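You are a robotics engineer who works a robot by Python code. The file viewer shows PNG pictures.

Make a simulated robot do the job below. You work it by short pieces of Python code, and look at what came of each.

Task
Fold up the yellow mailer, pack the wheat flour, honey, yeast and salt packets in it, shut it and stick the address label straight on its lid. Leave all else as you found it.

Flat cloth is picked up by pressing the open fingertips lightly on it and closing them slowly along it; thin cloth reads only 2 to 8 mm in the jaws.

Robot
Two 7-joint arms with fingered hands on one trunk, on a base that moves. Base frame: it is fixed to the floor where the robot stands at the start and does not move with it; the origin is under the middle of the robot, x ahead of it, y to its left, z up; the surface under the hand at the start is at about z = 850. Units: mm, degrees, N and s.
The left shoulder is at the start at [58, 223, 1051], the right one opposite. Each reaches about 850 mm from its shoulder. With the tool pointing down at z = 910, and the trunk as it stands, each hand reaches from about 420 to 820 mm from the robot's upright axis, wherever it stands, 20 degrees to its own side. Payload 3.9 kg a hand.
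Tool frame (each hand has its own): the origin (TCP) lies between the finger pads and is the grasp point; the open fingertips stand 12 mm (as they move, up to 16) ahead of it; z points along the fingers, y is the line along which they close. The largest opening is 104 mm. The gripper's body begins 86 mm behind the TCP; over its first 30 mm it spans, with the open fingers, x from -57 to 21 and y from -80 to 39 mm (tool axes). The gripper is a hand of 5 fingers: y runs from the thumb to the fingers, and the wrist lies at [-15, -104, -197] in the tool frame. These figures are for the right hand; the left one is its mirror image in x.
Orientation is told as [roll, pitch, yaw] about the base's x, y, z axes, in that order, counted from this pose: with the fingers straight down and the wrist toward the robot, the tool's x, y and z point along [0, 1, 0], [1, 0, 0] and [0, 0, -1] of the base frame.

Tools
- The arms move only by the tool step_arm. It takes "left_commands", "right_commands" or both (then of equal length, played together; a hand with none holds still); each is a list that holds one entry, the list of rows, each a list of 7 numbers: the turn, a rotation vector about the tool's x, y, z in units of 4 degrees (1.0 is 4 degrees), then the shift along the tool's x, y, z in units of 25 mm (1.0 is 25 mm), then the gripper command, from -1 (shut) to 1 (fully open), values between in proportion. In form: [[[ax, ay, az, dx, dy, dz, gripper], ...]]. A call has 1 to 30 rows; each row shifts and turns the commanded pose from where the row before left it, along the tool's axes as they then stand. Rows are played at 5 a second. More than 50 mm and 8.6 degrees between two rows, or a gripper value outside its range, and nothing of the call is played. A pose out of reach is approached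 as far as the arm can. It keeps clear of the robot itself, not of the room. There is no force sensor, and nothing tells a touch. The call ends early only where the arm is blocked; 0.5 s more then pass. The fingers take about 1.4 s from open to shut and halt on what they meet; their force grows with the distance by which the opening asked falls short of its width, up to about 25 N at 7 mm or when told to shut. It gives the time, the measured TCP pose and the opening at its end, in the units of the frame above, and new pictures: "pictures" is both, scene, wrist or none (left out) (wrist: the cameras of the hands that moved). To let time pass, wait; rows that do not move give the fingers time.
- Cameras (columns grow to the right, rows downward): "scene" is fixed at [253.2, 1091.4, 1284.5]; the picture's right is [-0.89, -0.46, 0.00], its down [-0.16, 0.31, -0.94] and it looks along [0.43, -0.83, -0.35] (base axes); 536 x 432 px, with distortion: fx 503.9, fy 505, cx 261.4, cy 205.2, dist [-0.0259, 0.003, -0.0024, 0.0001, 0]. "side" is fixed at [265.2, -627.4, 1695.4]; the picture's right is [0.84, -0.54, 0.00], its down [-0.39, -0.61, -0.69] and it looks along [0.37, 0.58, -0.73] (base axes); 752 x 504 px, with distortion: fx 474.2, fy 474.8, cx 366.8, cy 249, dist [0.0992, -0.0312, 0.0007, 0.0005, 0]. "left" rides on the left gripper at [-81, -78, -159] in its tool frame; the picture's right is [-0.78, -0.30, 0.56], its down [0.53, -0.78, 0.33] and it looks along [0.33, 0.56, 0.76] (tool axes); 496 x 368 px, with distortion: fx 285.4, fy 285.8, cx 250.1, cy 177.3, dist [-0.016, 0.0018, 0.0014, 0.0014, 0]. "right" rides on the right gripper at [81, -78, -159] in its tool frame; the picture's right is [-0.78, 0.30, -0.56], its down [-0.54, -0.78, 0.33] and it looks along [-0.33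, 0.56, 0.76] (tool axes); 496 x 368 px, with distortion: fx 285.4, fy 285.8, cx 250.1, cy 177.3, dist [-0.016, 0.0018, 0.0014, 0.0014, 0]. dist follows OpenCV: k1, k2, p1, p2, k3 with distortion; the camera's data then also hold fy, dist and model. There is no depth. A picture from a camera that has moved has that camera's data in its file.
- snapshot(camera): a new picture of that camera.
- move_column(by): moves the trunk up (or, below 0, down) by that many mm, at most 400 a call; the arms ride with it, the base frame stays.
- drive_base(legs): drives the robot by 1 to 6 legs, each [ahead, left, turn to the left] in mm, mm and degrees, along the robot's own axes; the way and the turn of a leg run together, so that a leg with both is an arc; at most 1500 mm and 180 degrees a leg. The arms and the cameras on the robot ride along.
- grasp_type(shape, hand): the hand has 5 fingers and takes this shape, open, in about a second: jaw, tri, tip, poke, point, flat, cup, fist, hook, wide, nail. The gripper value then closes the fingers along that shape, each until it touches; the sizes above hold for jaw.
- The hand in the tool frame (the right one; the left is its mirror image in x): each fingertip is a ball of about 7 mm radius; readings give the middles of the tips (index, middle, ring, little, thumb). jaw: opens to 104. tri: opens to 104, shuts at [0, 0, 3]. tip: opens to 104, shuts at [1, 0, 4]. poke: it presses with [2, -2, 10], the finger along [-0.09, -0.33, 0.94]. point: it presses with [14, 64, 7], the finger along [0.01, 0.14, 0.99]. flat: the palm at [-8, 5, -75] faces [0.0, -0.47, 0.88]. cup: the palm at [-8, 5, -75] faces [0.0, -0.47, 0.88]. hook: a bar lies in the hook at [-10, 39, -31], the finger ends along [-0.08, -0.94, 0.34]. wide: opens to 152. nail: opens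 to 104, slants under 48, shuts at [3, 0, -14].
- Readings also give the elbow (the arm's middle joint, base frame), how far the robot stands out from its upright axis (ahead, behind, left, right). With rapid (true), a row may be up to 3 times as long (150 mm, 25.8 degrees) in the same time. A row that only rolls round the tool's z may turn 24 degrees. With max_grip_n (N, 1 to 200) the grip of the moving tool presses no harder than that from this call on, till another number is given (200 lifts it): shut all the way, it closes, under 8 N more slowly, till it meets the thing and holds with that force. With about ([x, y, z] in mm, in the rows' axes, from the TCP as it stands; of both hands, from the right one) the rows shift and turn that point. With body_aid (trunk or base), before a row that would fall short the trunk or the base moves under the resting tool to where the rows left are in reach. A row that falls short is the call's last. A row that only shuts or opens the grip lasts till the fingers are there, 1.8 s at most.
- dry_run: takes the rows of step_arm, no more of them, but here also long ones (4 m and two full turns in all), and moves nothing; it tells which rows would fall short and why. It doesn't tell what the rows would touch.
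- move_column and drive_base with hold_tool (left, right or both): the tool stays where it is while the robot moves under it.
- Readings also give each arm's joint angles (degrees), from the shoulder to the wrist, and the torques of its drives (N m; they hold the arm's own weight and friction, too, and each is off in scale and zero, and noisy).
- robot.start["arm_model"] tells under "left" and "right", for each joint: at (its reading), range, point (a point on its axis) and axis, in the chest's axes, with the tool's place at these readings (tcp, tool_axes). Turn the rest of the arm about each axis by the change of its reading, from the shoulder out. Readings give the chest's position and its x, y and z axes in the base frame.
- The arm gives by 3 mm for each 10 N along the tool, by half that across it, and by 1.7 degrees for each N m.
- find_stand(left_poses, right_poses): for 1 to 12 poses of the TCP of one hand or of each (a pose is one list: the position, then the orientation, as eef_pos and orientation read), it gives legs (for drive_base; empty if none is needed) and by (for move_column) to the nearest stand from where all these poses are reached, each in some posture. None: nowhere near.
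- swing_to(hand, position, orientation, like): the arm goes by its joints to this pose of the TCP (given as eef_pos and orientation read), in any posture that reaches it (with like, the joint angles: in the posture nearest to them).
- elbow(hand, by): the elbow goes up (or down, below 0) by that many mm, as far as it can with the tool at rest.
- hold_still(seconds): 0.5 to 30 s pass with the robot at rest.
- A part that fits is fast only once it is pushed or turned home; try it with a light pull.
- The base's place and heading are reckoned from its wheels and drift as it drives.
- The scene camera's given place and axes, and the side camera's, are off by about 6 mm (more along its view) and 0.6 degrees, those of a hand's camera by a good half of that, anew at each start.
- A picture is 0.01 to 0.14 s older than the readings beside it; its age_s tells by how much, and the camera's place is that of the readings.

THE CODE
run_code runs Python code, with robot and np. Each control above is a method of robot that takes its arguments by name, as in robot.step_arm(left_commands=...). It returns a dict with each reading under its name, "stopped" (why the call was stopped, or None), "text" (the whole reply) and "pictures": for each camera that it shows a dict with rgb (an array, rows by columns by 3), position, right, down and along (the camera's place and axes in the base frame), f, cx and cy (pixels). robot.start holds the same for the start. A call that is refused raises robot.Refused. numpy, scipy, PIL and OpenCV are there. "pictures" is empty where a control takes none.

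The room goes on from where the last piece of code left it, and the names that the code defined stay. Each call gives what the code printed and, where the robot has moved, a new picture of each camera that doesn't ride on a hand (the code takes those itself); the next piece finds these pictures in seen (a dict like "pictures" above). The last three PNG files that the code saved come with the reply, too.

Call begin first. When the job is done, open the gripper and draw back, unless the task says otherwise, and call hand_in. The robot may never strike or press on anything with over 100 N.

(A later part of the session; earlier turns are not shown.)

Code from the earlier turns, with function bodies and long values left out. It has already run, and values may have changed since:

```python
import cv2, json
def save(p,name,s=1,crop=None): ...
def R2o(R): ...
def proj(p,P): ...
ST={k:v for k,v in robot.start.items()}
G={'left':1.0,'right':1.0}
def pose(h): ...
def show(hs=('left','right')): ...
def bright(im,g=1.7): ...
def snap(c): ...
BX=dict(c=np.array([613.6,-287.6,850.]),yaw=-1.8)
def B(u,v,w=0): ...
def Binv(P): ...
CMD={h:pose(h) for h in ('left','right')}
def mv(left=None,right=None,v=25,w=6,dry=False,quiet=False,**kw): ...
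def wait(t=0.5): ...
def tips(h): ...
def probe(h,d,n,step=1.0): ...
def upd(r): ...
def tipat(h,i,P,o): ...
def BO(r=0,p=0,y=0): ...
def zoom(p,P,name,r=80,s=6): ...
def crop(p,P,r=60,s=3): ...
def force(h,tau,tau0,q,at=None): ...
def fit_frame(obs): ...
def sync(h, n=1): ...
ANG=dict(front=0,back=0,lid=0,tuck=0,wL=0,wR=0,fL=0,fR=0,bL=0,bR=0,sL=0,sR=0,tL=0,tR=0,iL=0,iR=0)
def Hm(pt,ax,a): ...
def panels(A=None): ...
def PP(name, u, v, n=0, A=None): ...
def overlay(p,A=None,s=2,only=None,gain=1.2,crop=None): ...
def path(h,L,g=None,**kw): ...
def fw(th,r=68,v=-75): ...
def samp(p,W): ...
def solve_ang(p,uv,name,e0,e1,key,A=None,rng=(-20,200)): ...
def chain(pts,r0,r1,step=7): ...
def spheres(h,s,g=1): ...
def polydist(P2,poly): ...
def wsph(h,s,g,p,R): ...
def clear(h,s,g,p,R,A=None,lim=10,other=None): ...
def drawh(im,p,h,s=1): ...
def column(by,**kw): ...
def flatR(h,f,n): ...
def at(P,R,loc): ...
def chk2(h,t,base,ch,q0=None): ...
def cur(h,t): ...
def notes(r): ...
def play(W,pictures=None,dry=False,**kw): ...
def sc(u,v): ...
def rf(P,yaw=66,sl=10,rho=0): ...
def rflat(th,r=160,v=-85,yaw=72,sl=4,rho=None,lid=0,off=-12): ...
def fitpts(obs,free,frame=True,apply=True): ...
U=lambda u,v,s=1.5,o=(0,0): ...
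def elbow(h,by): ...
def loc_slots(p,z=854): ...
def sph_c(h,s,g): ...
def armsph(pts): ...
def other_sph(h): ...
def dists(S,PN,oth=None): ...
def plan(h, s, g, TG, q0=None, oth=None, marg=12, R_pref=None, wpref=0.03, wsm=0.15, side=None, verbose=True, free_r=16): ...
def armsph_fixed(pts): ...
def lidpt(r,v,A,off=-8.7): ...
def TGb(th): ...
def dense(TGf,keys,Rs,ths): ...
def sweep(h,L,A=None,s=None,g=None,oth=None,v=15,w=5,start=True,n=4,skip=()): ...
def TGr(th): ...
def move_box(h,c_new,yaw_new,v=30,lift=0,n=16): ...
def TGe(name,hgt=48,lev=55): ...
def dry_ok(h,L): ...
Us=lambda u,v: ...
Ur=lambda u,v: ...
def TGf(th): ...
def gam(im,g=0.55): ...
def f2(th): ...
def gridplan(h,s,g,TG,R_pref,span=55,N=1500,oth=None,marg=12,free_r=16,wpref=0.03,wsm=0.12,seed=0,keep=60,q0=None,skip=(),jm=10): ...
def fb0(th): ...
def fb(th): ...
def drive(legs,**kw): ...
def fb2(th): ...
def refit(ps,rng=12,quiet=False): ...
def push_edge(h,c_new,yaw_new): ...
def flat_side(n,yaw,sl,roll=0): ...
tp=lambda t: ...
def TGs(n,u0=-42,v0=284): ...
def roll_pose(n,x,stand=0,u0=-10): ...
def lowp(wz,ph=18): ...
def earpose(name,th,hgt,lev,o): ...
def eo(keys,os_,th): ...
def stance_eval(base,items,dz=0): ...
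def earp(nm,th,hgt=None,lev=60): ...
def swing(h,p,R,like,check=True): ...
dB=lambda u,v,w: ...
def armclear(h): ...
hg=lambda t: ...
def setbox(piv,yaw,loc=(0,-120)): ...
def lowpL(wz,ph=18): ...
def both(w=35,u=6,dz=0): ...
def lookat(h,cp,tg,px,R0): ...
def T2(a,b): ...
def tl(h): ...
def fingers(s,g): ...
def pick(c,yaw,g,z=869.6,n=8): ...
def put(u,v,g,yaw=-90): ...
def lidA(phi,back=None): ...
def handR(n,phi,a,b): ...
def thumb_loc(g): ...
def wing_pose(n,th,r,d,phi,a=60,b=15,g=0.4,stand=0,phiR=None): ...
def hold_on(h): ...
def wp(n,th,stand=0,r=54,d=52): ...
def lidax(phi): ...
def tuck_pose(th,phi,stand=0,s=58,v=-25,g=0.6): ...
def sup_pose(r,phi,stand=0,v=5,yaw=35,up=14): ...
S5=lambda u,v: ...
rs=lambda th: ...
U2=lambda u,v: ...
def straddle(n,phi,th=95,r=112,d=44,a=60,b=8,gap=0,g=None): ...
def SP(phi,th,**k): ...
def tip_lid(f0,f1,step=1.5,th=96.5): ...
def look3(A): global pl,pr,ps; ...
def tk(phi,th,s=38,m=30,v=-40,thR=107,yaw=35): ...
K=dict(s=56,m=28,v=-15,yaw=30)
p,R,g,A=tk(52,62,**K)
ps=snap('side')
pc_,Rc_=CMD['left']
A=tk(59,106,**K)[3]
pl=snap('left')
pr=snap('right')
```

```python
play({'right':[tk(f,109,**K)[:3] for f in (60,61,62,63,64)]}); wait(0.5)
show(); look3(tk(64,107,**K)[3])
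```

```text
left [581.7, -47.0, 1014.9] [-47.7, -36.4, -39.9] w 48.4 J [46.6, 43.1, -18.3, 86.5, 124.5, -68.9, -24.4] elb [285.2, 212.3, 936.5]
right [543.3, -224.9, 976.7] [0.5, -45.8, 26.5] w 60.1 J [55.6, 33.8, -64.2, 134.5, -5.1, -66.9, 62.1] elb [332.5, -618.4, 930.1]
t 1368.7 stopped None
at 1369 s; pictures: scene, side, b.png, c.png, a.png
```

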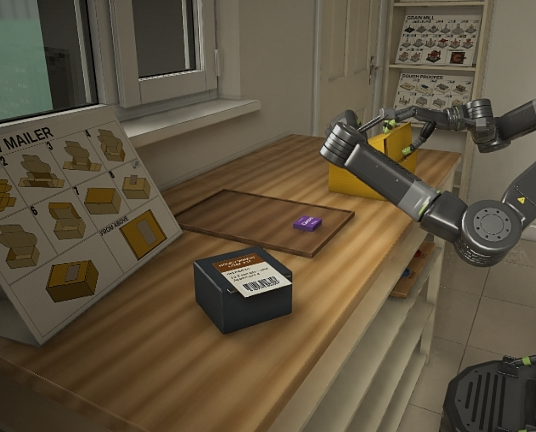

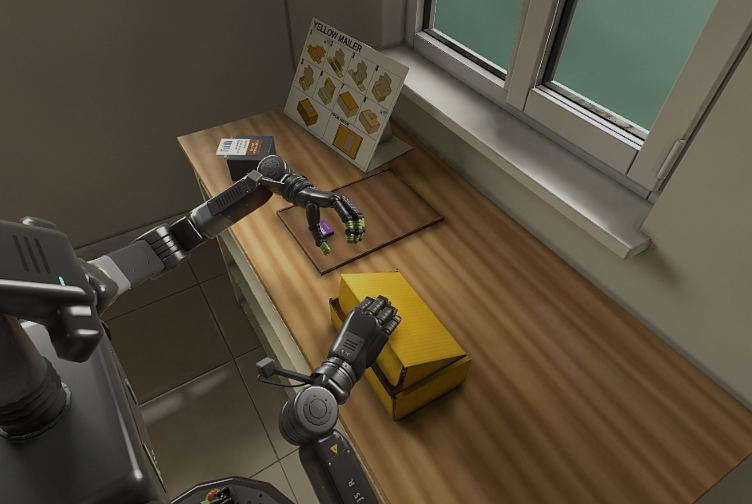

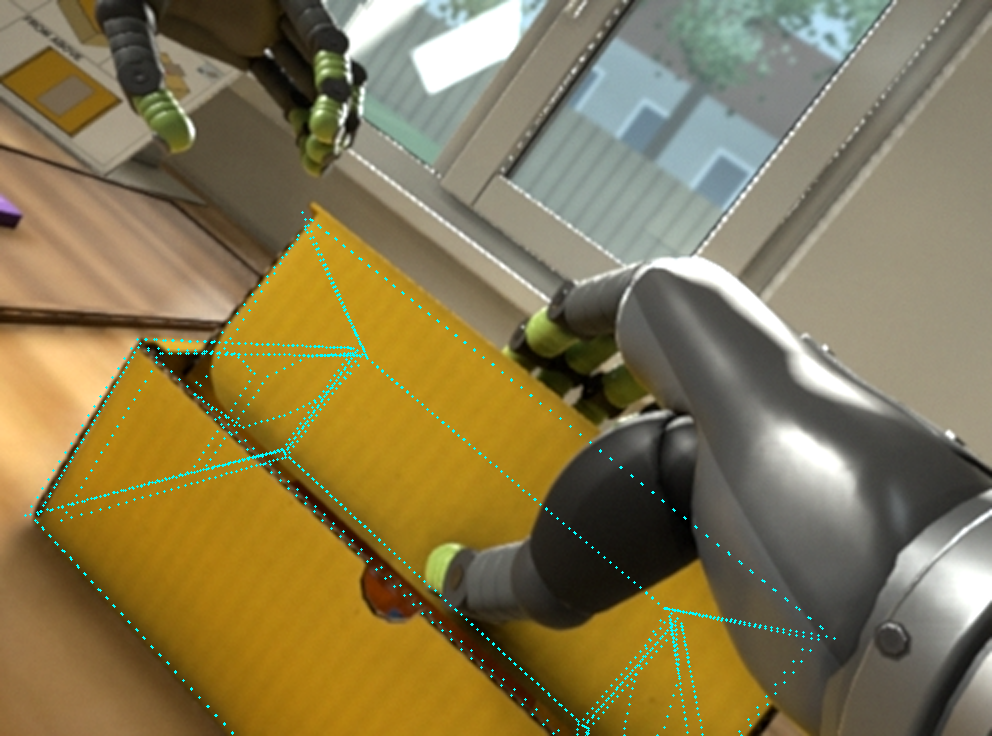

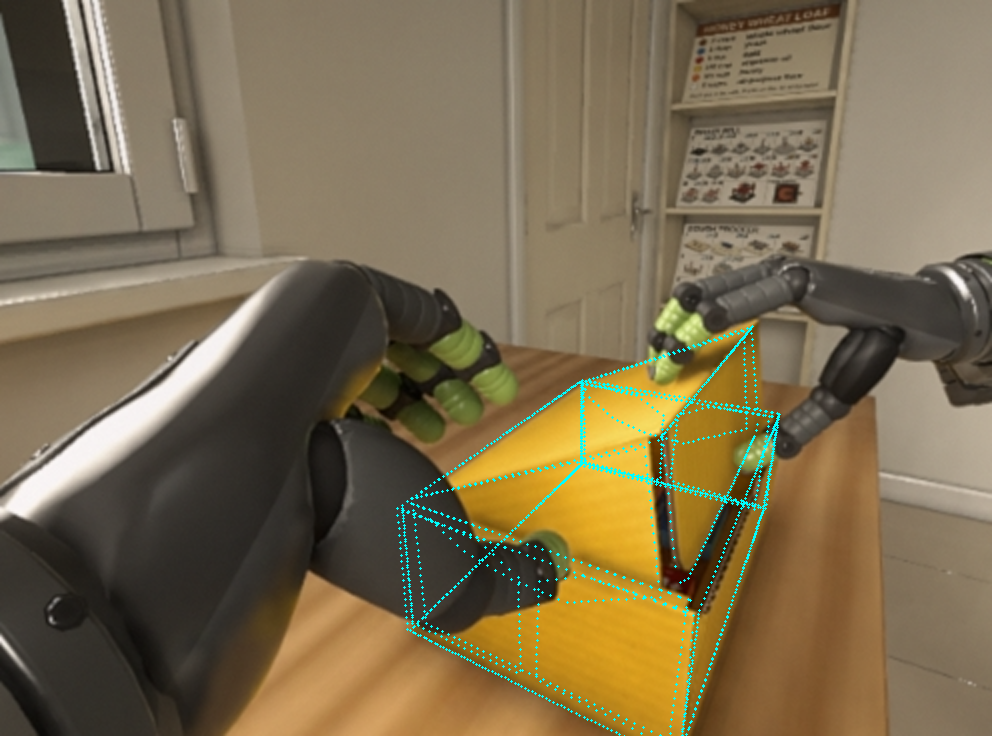

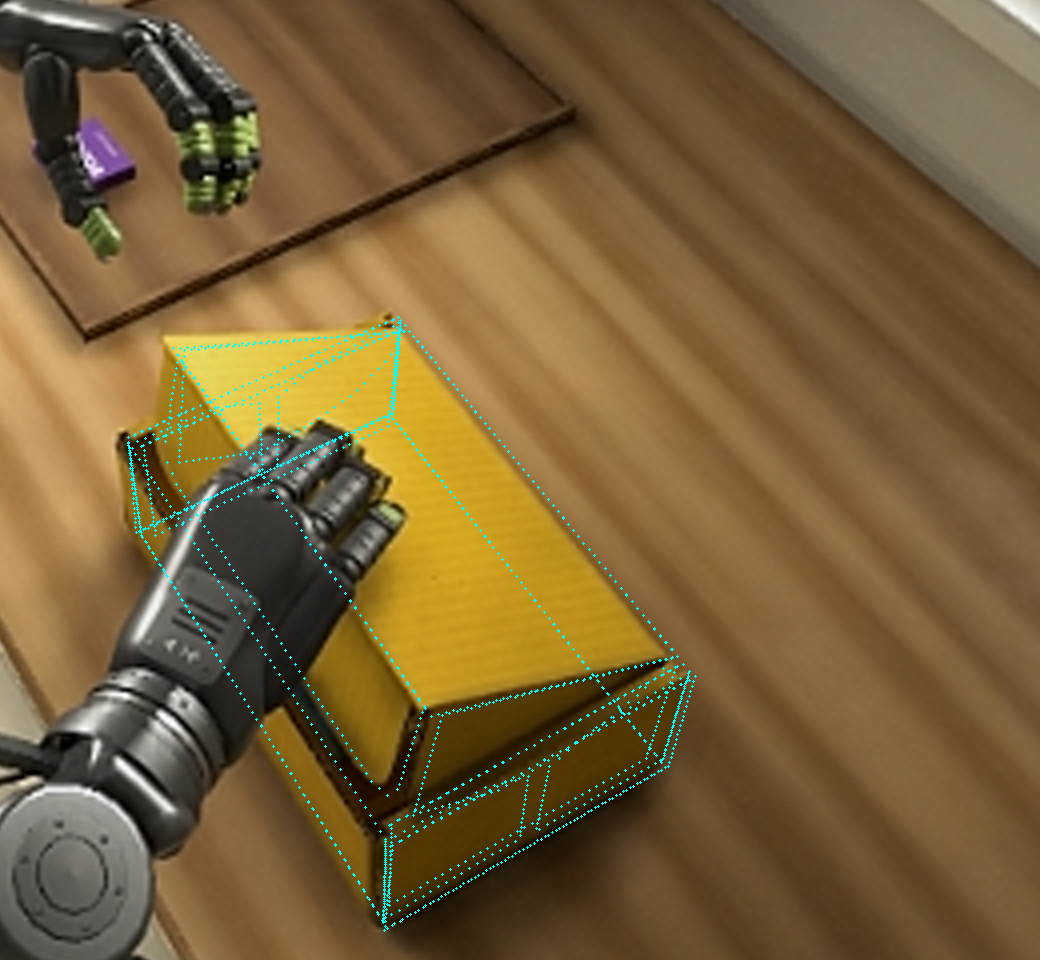

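```python
save(cv2.resize(bright(pl['rgb'],1.4)[150:340,290:420],None,fx=6,fy=6,interpolation=cv2.INTER_CUBIC),'a.png')
save(cv2.resize(bright(pr['rgb'],1.6)[80:368,40:420],None,fx=3,fy=3,interpolation=cv2.INTER_CUBIC),'b.png')
for f in (60,61,62,63,64):
    A={**lidA(f),'tuck':107}
    print(f, Binv(PP('tuck',315+77,0,0,A)).round(1), proj(pl,PP('lid',315,111,0,A)[None]).round(1)*2, proj(pl,PP('lid',315,-111,0,A)[None]).round(1)*2)
print([Binv(t).round(1) for t in tips('right')])
```

```text
60 [-70.5  -0.   85.5] [[647.  415.6]] [[745.6 312.2]]
61 [-70.5   0.   82.9] [[649.8 421.4]] [[747.2 315.4]]
62 [-70.5  -0.   80.3] [[652.6 427.4]] [[748.6 318.8]]
63 [-70.4  -0.   77.7] [[655.2 433.2]] [[750.2 322.2]]
64 [-70.3  -0.   75. ] [[657.8 439.2]] [[751.6 325.6]]
[array([-31.4,  17.9, 149.9]), array([-25. ,   2.7, 147. ]), array([-22.3, -13.8, 147.3]), array([-20.8, -31.8, 156.5]), array([-76.7, -12.5,  95.5])]
at 1369 s; pictures: a.png, b.png
```

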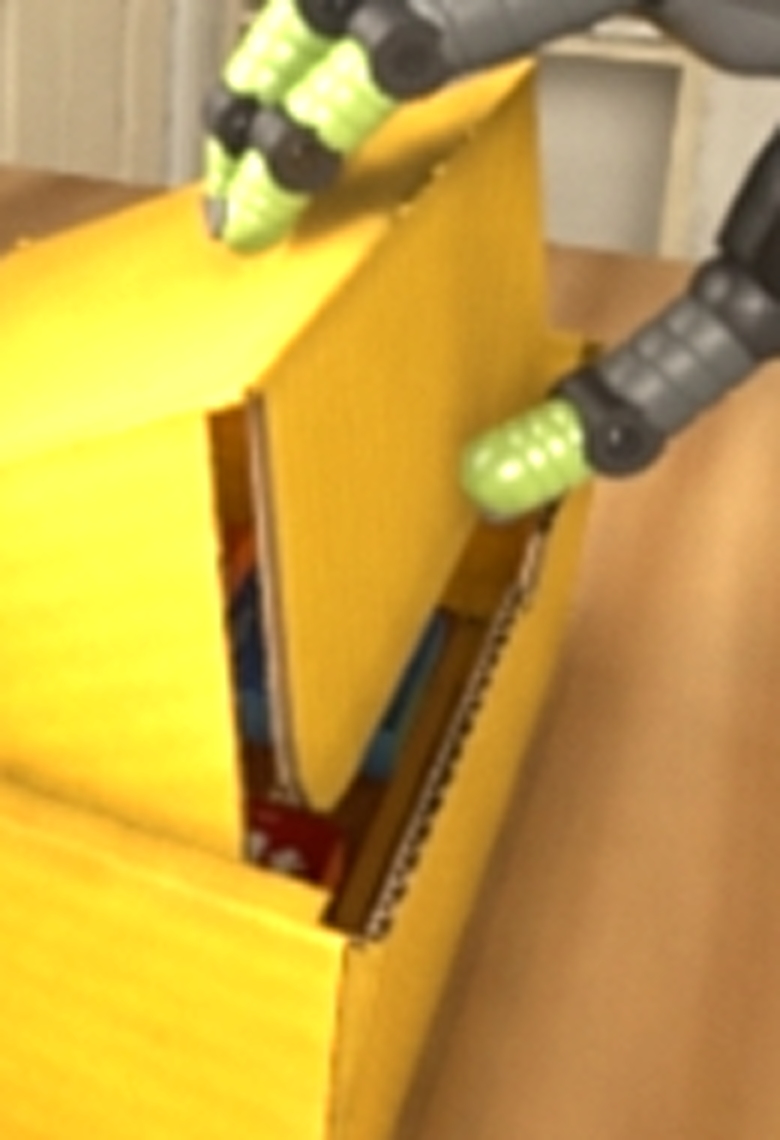

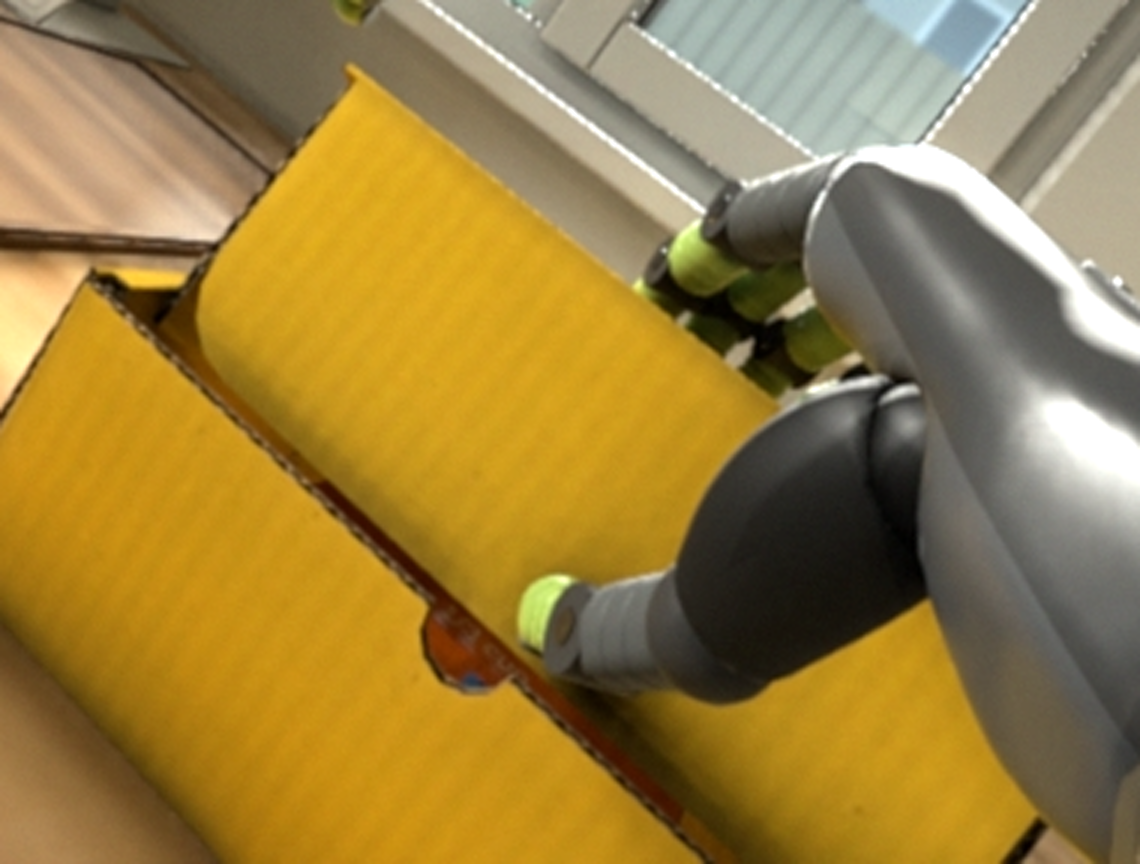

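```python
seq=[]
for f,s in zip(np.linspace(65,71,7),np.linspace(53.5,38,7)):
    KK={**K,'s':s}; q=tk(f,107,**KK); seq.append(q[:3])
    print(f,s,Binv(q[0]+q[1]@thumb_loc(q[2])).round(1),R2o(q[1]).round(1),round(q[2],2))
play({'right':seq},dry=True)
```

```text
65.0 53.5 [-75.5 -15.   96.9] [  0.  -45.5  26.9] 0.09
66.0 50.916666666666664 [-75.3 -15.   96.8] [ -0.  -45.2  26.9] 0.05
67.0 48.333333333333336 [-75.3 -15.   96.6] [ -0.  -44.9  26.9] 0.01
68.0 45.75 [-75.3 -15.   96.5] [ -0.  -44.4  26.9] -0.03
69.0 43.166666666666664 [-75.3 -15.   96.4] [  0.  -43.8  26.9] -0.07
70.0 40.58333333333333 [-75.3 -15.   96.2] [  0.  -43.1  26.9] -0.11
71.0 38.0 [-75.4 -15.   96.1] [ -0.  -42.3  26.9] -0.15
every row is in reach
right fingertips at the last pose, as now bent (base frame): [[563.0, -207.0, 992.0], [569.0, -223.0, 990.0], [571.0, -240.0, 990.0], [572.0, -258.0, 1000.0], [514.0, -237.0, 941.0]]
at 1369 s; pictures: scene, side
```

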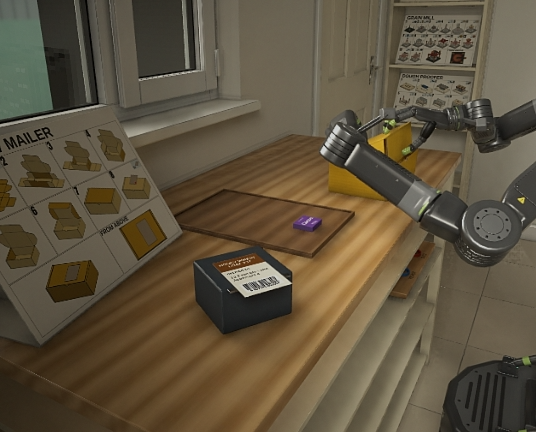

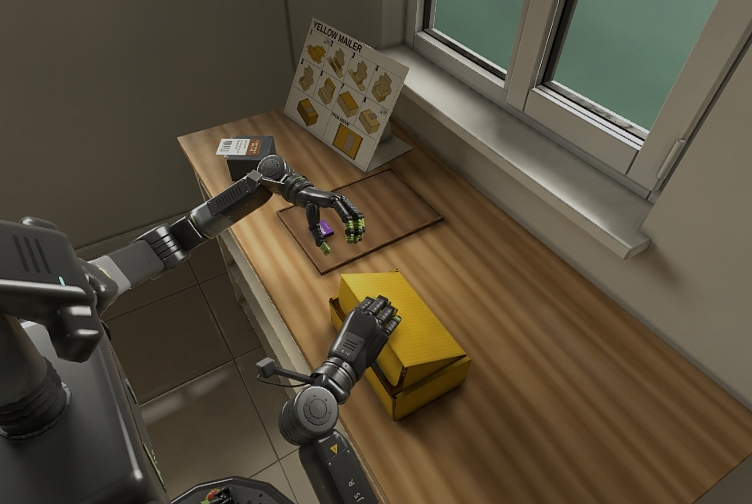

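```python
play({'right':[seq[1],seq[3],seq[5],seq[6]]}); wait(0.5)
show(); print([Binv(t).round(1) for t in tips('right')]); look3(tk(70,100,**K)[3])
```

```text
left [581.7, -46.8, 1014.8] [-47.7, -36.4, -39.9] w 48.4 J [46.6, 43.1, -18.3, 86.5, 124.5, -68.9, -24.4] elb [284.2, 212.4, 937.0]
right [536.6, -225.4, 969.6] [0.2, -42.5, 26.7] w 43.2 J [56.6, 33.5, -64.2, 135.0, -1.2, -69.8, 60.8] elb [334.2, -615.7, 934.0]
t 1370.5 stopped None
[array([-41.1,  15.7, 135.3]), array([-34.2,  -0. , 134. ]), array([-31.7, -17.3, 134.5]), array([-31.3, -34. , 142.8]), array([-77.9, -10.6,  96.4])]
at 1371 s; pictures: scene, side, b.png, c.png, a.png
```

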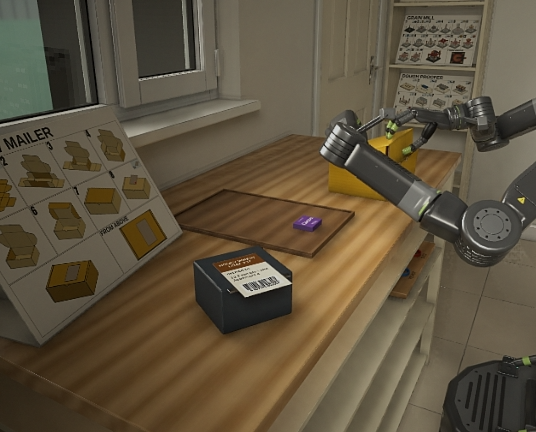

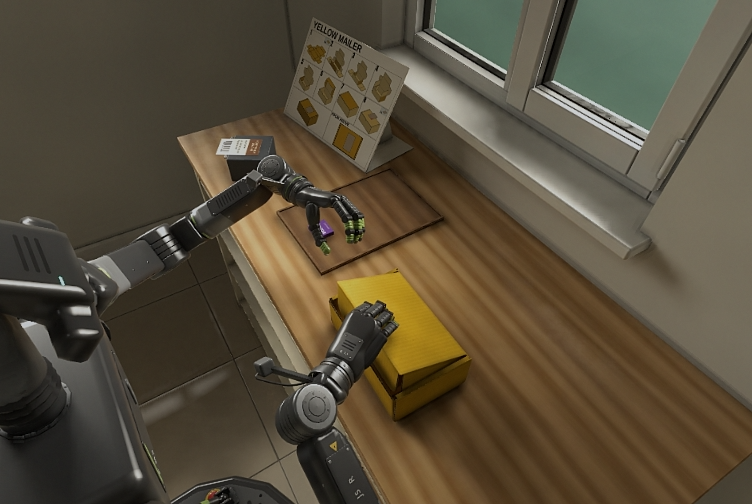

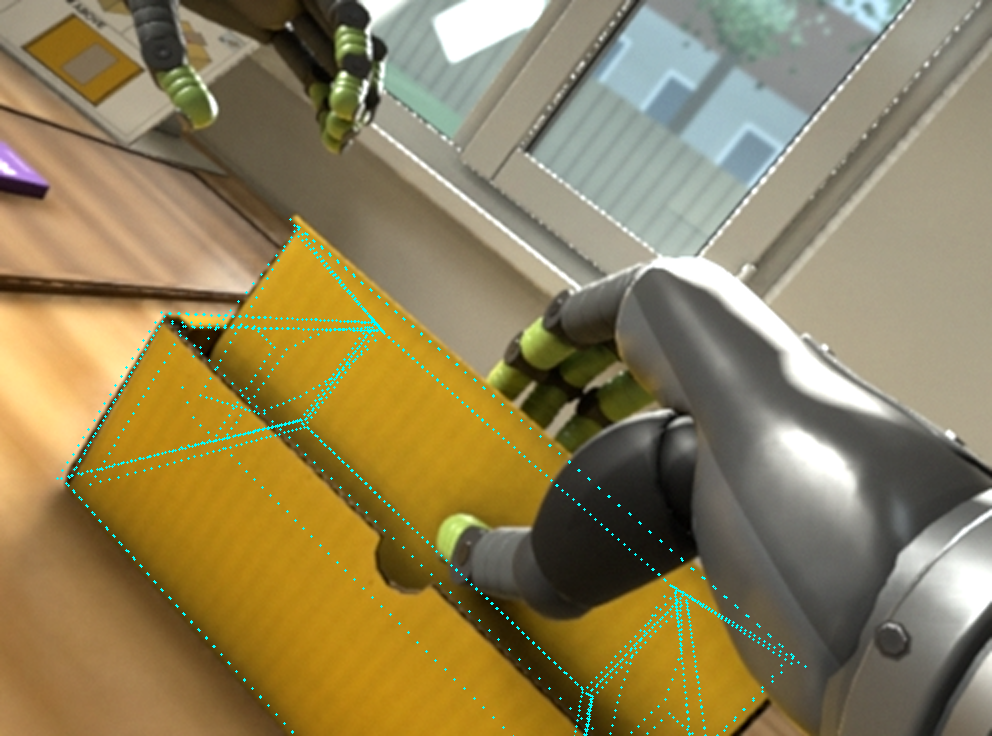

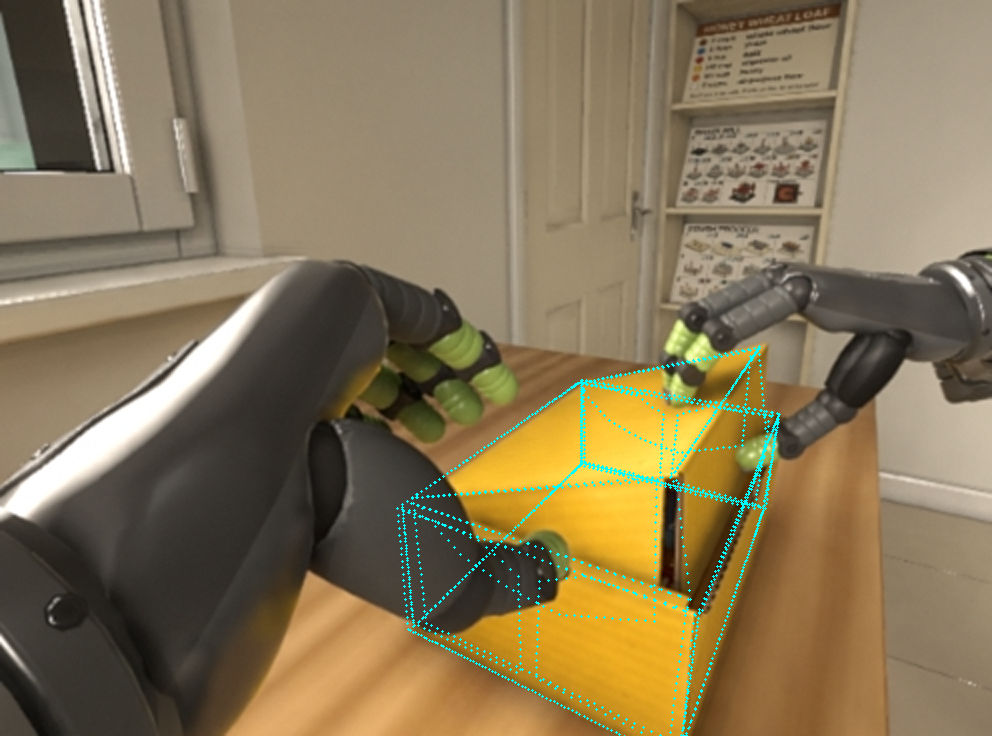

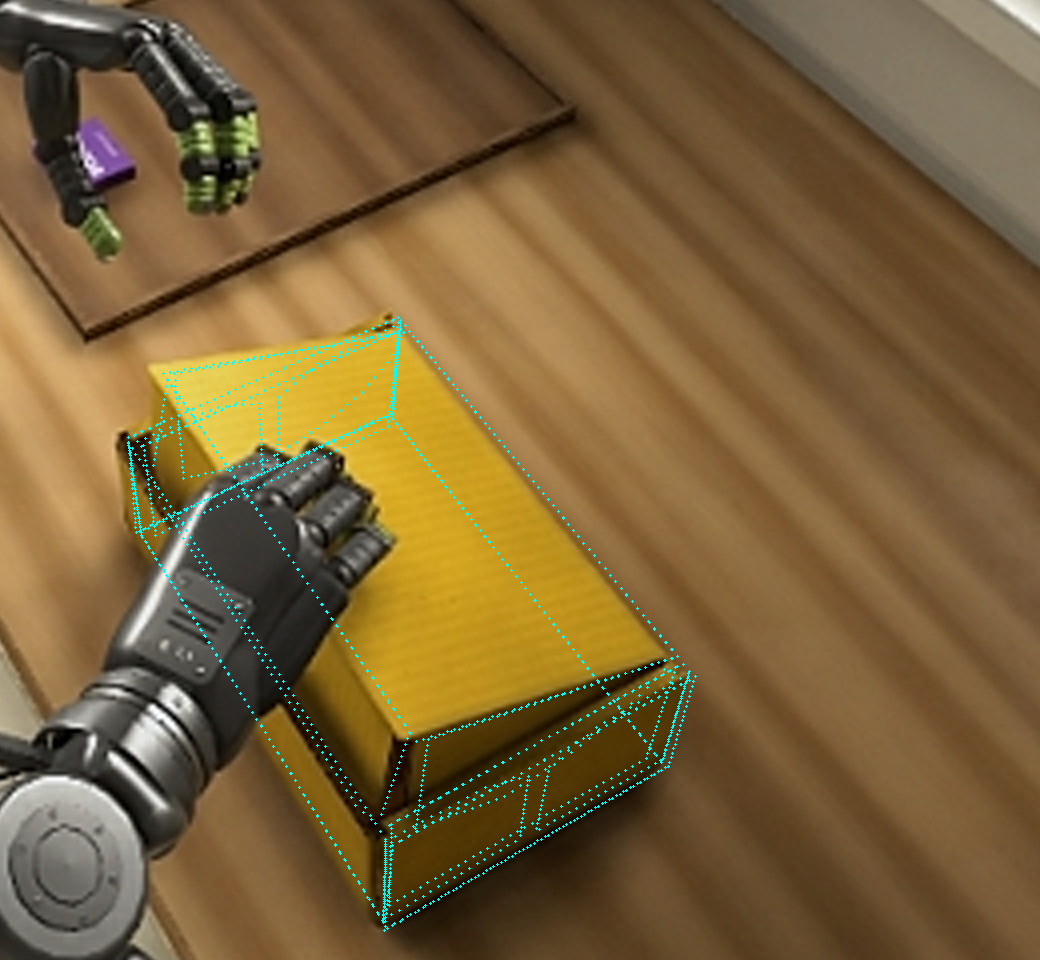

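```python
def idx_loc(g): return np.array([6,7+52*(g+1)/2,3.6])
p0,Rr=CMD['right']; g0=G['right']; F0=p0+Rr@idx_loc(g0); print(Binv(F0), R2o(Rr))
pit0=R2o(Rr)[1]
seq=[]
for t in np.linspace(0,1,9)[1:]:
    g=g0+(0.5-g0)*t; R=BO(0,pit0+(-25-pit0)*t,30); p=F0-R@idx_loc(g); seq.append((p,R,g))
    print(Binv(p+R@thumb_loc(g)).round(1))
play({'right':seq}); wait(0.5); show(); print([Binv(t).round(1) for t in tips('right')]); look3(tk(70,100,**K)[3])
```

```text
[-39.85630193  12.47133116 135.35002783] [-1.59027734e-15 -4.23471140e+01  2.69227796e+01]
[-79.5 -17.3  95.1]
[-83.6 -19.7  94.4]
[-87.9 -22.2  94. ]
[-92.2 -24.7  93.9]
[-96.7 -27.3  94.2]
[-101.1  -29.8   94.8]
[-105.7  -32.5   95.7]
[-110.2  -35.1   97. ]
left [581.8, -47.1, 1014.9] [-47.7, -36.4, -39.9] w 48.4 J [46.7, 43.2, -18.2, 86.8, 124.5, -68.8, -24.1] elb [284.0, 214.5, 933.2]
right [519.4, -235.9, 970.8] [0.0, -25.4, 27.0] w 77.9 J [67.5, 31.2, -61.1, 134.1, 25.2, -84.0, 56.9] elb [369.2, -604.3, 976.2]
t 1373.1 stopped None
[array([-42.5,  12.8, 135.3]), array([-34.3,  -1.7, 135.1]), array([-27.4, -17. , 139.3]), array([-23.1, -31.1, 152.4]), array([-112.7,  -33.9,   96.5])]
at 1373 s; pictures: scene, side, b.png, c.png, a.png
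```

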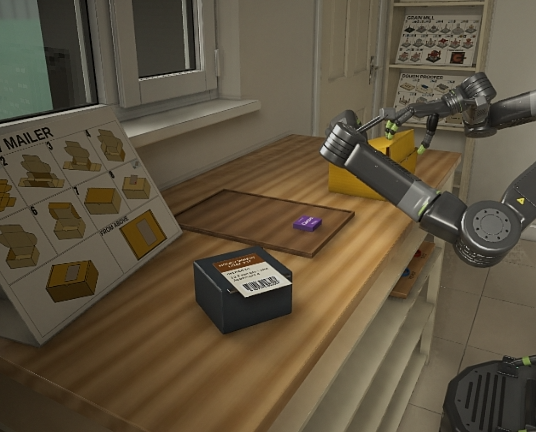

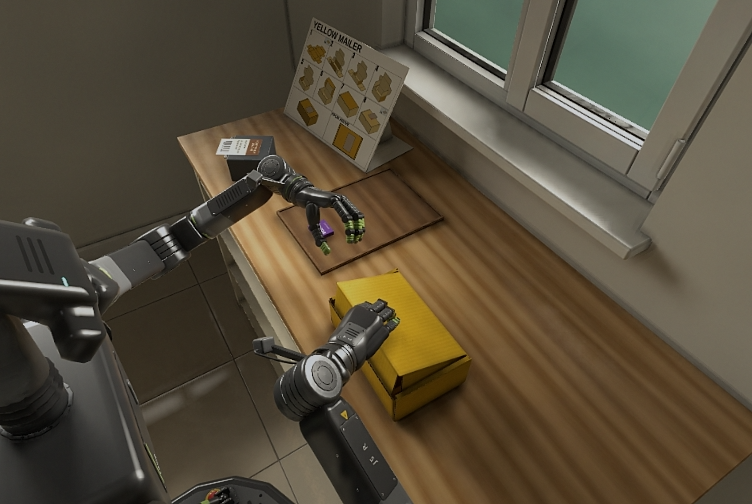

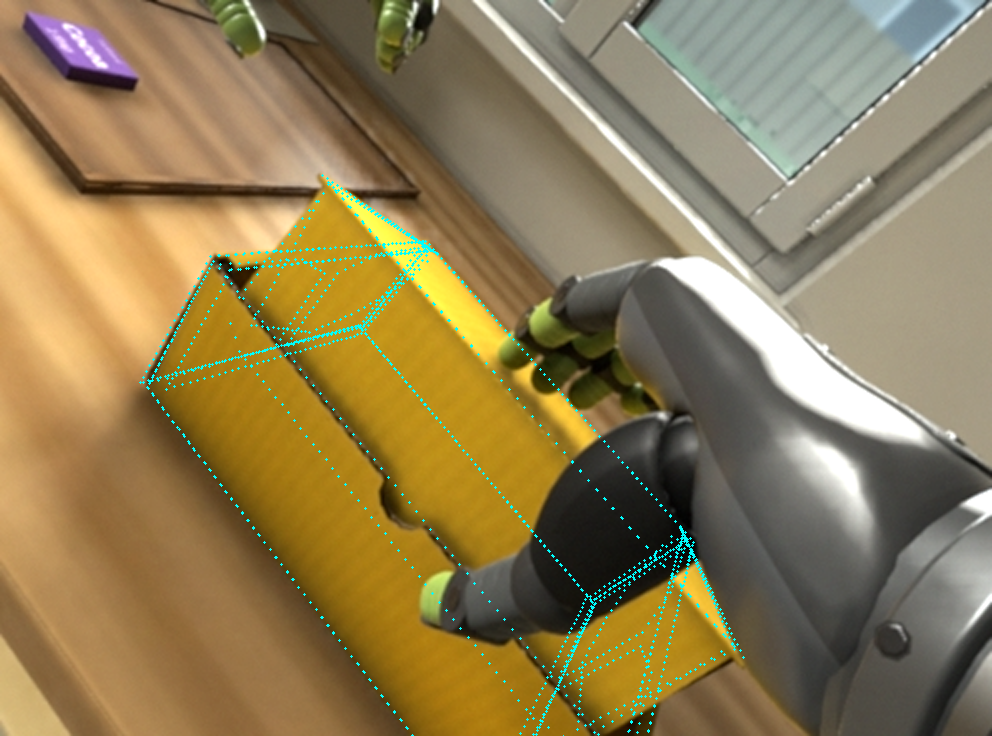

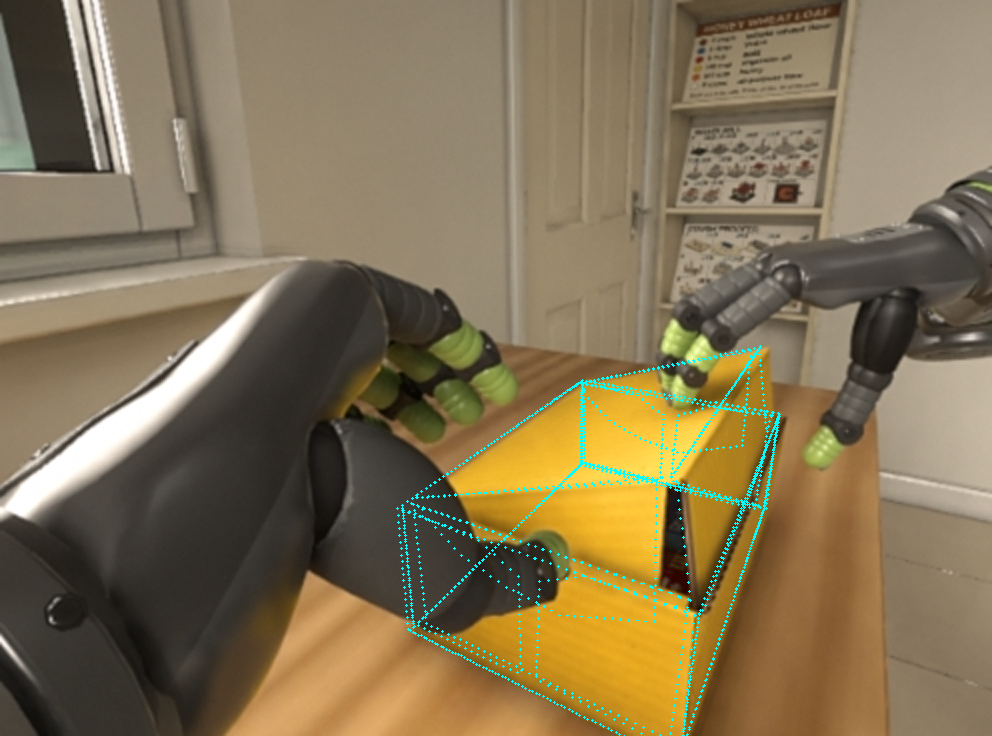

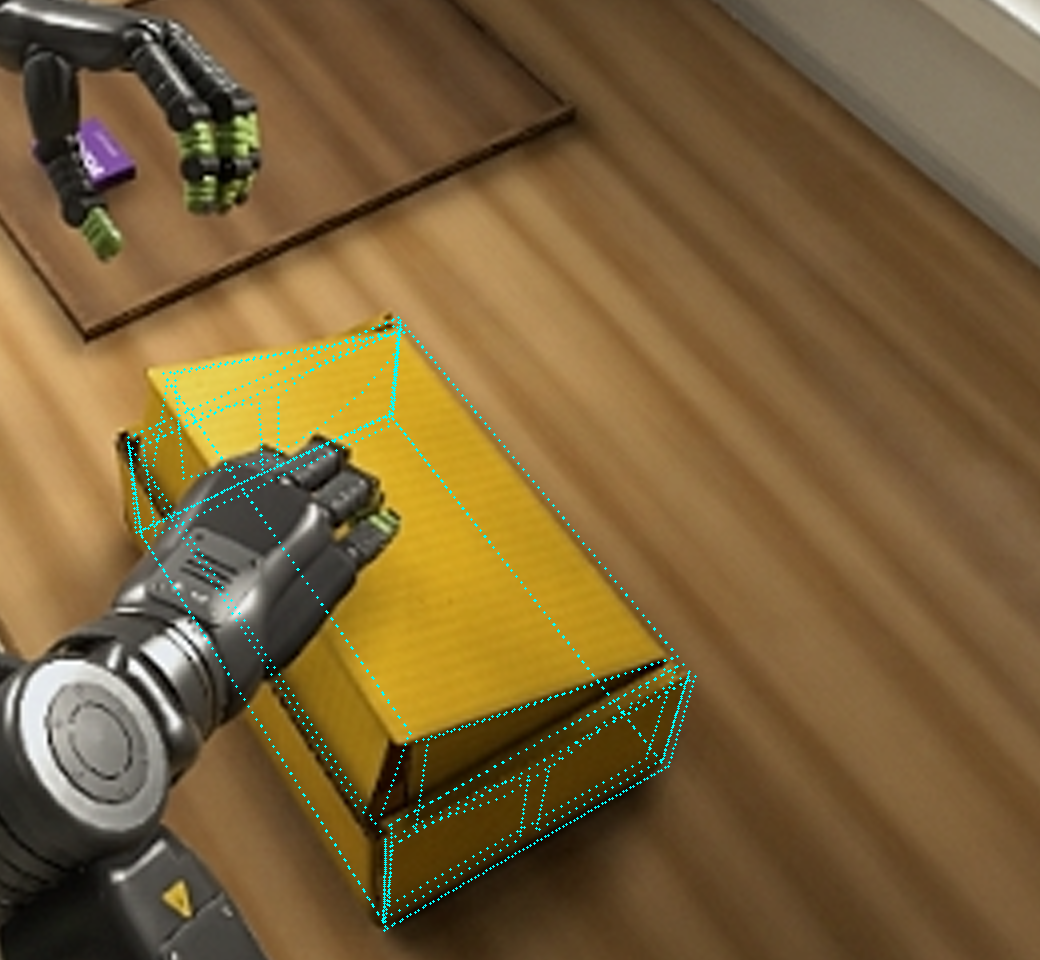

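```python
def fp(u,v,w,pitch=-25,yaw=30,g=0.5):
    R=BO(0,pitch,yaw); return (B(u,v,w)-R@idx_loc(g),R,g)
seq=[fp(-40-7*t,12.5,135.3-(135.3-106)*t) for t in np.linspace(0,1,9)[1:]]
play({'right':seq}); wait(0.5); show(); print(Binv(pose('right')[0])-Binv(CMD['right'][0]),[Binv(t).round(1) for t in tips('right')]); look3({**lidA(82),'tuck':92})
```

```text
left [581.8, -47.1, 1014.9] [-47.7, -36.4, -39.9] w 48.4 J [46.7, 43.2, -18.2, 86.8, 124.5, -68.8, -24.1] elb [284.0, 214.5, 933.2]
right [514.5, -234.9, 941.4] [0.0, -25.1, 26.9] w 77.9 J [63.4, 31.9, -63.6, 134.8, 20.1, -82.2, 57.6] elb [356.4, -610.3, 960.8]
t 1375.5 stopped None
[-0.60230647  1.34997439  0.07773201] [array([-47.3,  13.5, 105.7]), array([-39.2,  -1. , 105.4]), array([-32.2, -16.3, 109.6]), array([-27.9, -30.4, 122.8]), array([-117.8,  -33.1,   67.3])]
at 1376 s; pictures: scene, side, b.png, c.png, a.png
```

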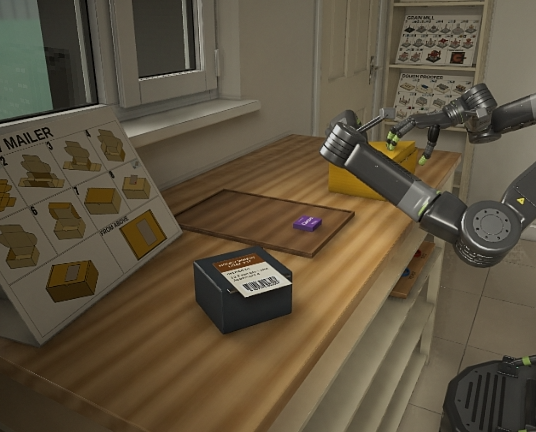

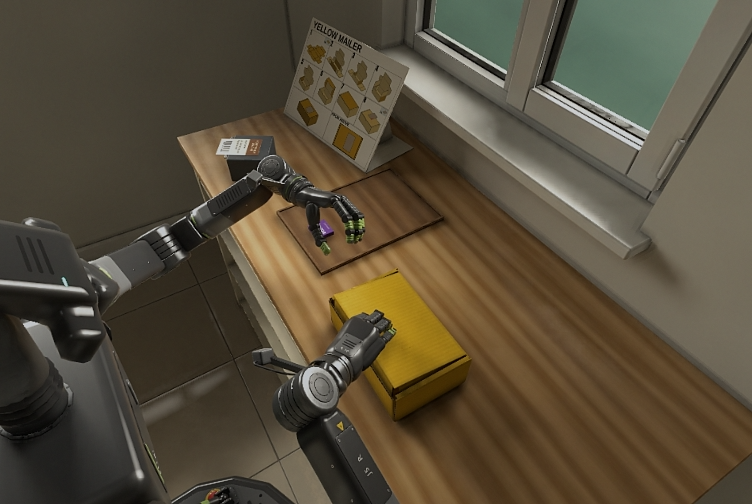

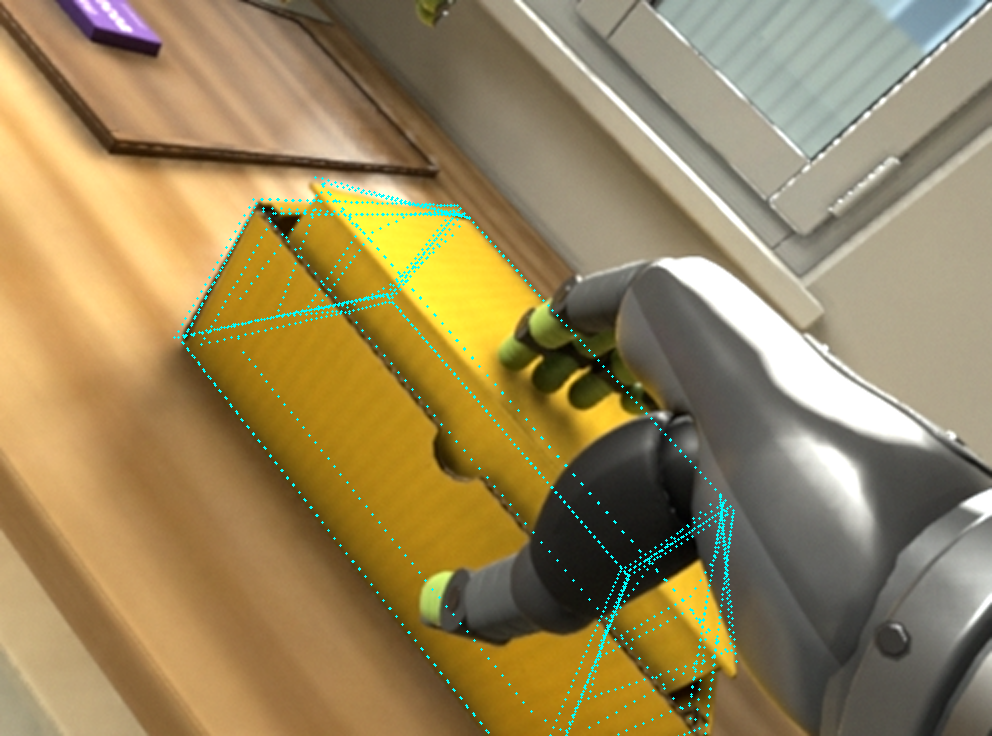

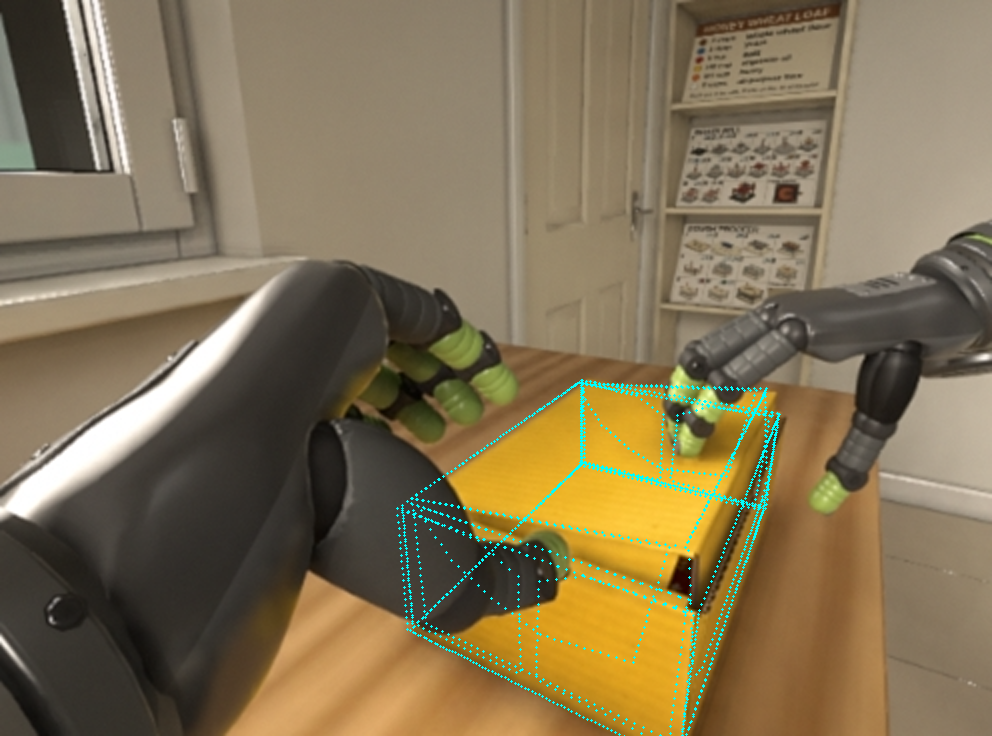

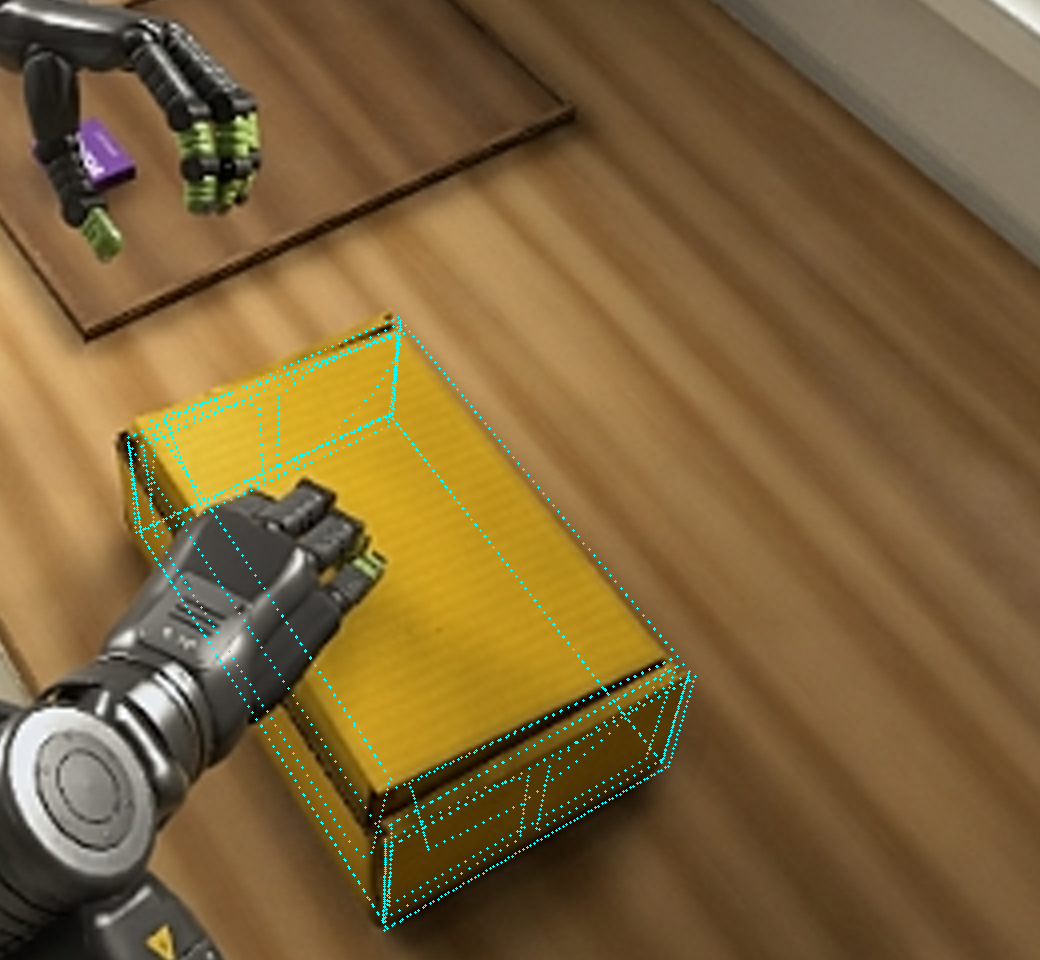

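```python
for w_ in (100,95,91,88.5):
    play({'right':[fp(-48,12.5,w_+2),fp(-48,12.5,w_)]}); wait(0.5)
    print(w_,(Binv(pose('right')[0])-Binv(CMD['right'][0])).round(1),R2o(pose('right')[1]).round(1),[Binv(t).round(1) for t in tips('right')[:2]], ST['right'].get('opening') if isinstance(ST.get('right'),dict) else '')
show(); look3({**lidA(90),'tuck':90})
```

```text
100 [-0.8  2.3 -0.2] [  0.  -25.1  26.9] [array([-48.5,  14.5,  99.4]), array([-40. ,   0.6,  99.7])] 
95 [-0.1  2.   1.2] [  0.1 -25.1  27. ] [array([-48.6,  14.5,  94.9]), array([-40. ,  -0. ,  96.8])] 
91 [-1.5  1.4  0.3] [  0.  -25.1  26.9] [array([-48.8,  14.2,  90.9]), array([-40.8,  -0.6,  90.7])] 
88.5 [ 0.3  1.9 -0.5] [ -0.1 -25.2  27.1] [array([-47.2,  14.8,  87.7]), array([-38.3,   1. ,  87.9])] 
left [581.7, -47.1, 1014.9] [-47.7, -36.4, -39.9] w 48.4 J [46.7, 43.2, -18.2, 86.7, 124.5, -68.8, -24.2] elb [284.0, 214.5, 933.2]
right [514.4, -234.3, 923.3] [-0.1, -25.2, 27.1] w 78.1 J [60.8, 32.5, -65.1, 134.5, 16.9, -80.2, 57.7] elb [351.3, -612.3, 948.3]
t 1380.7 stopped None
at 1381 s; pictures: scene, side, b.png, c.png, a.png
```

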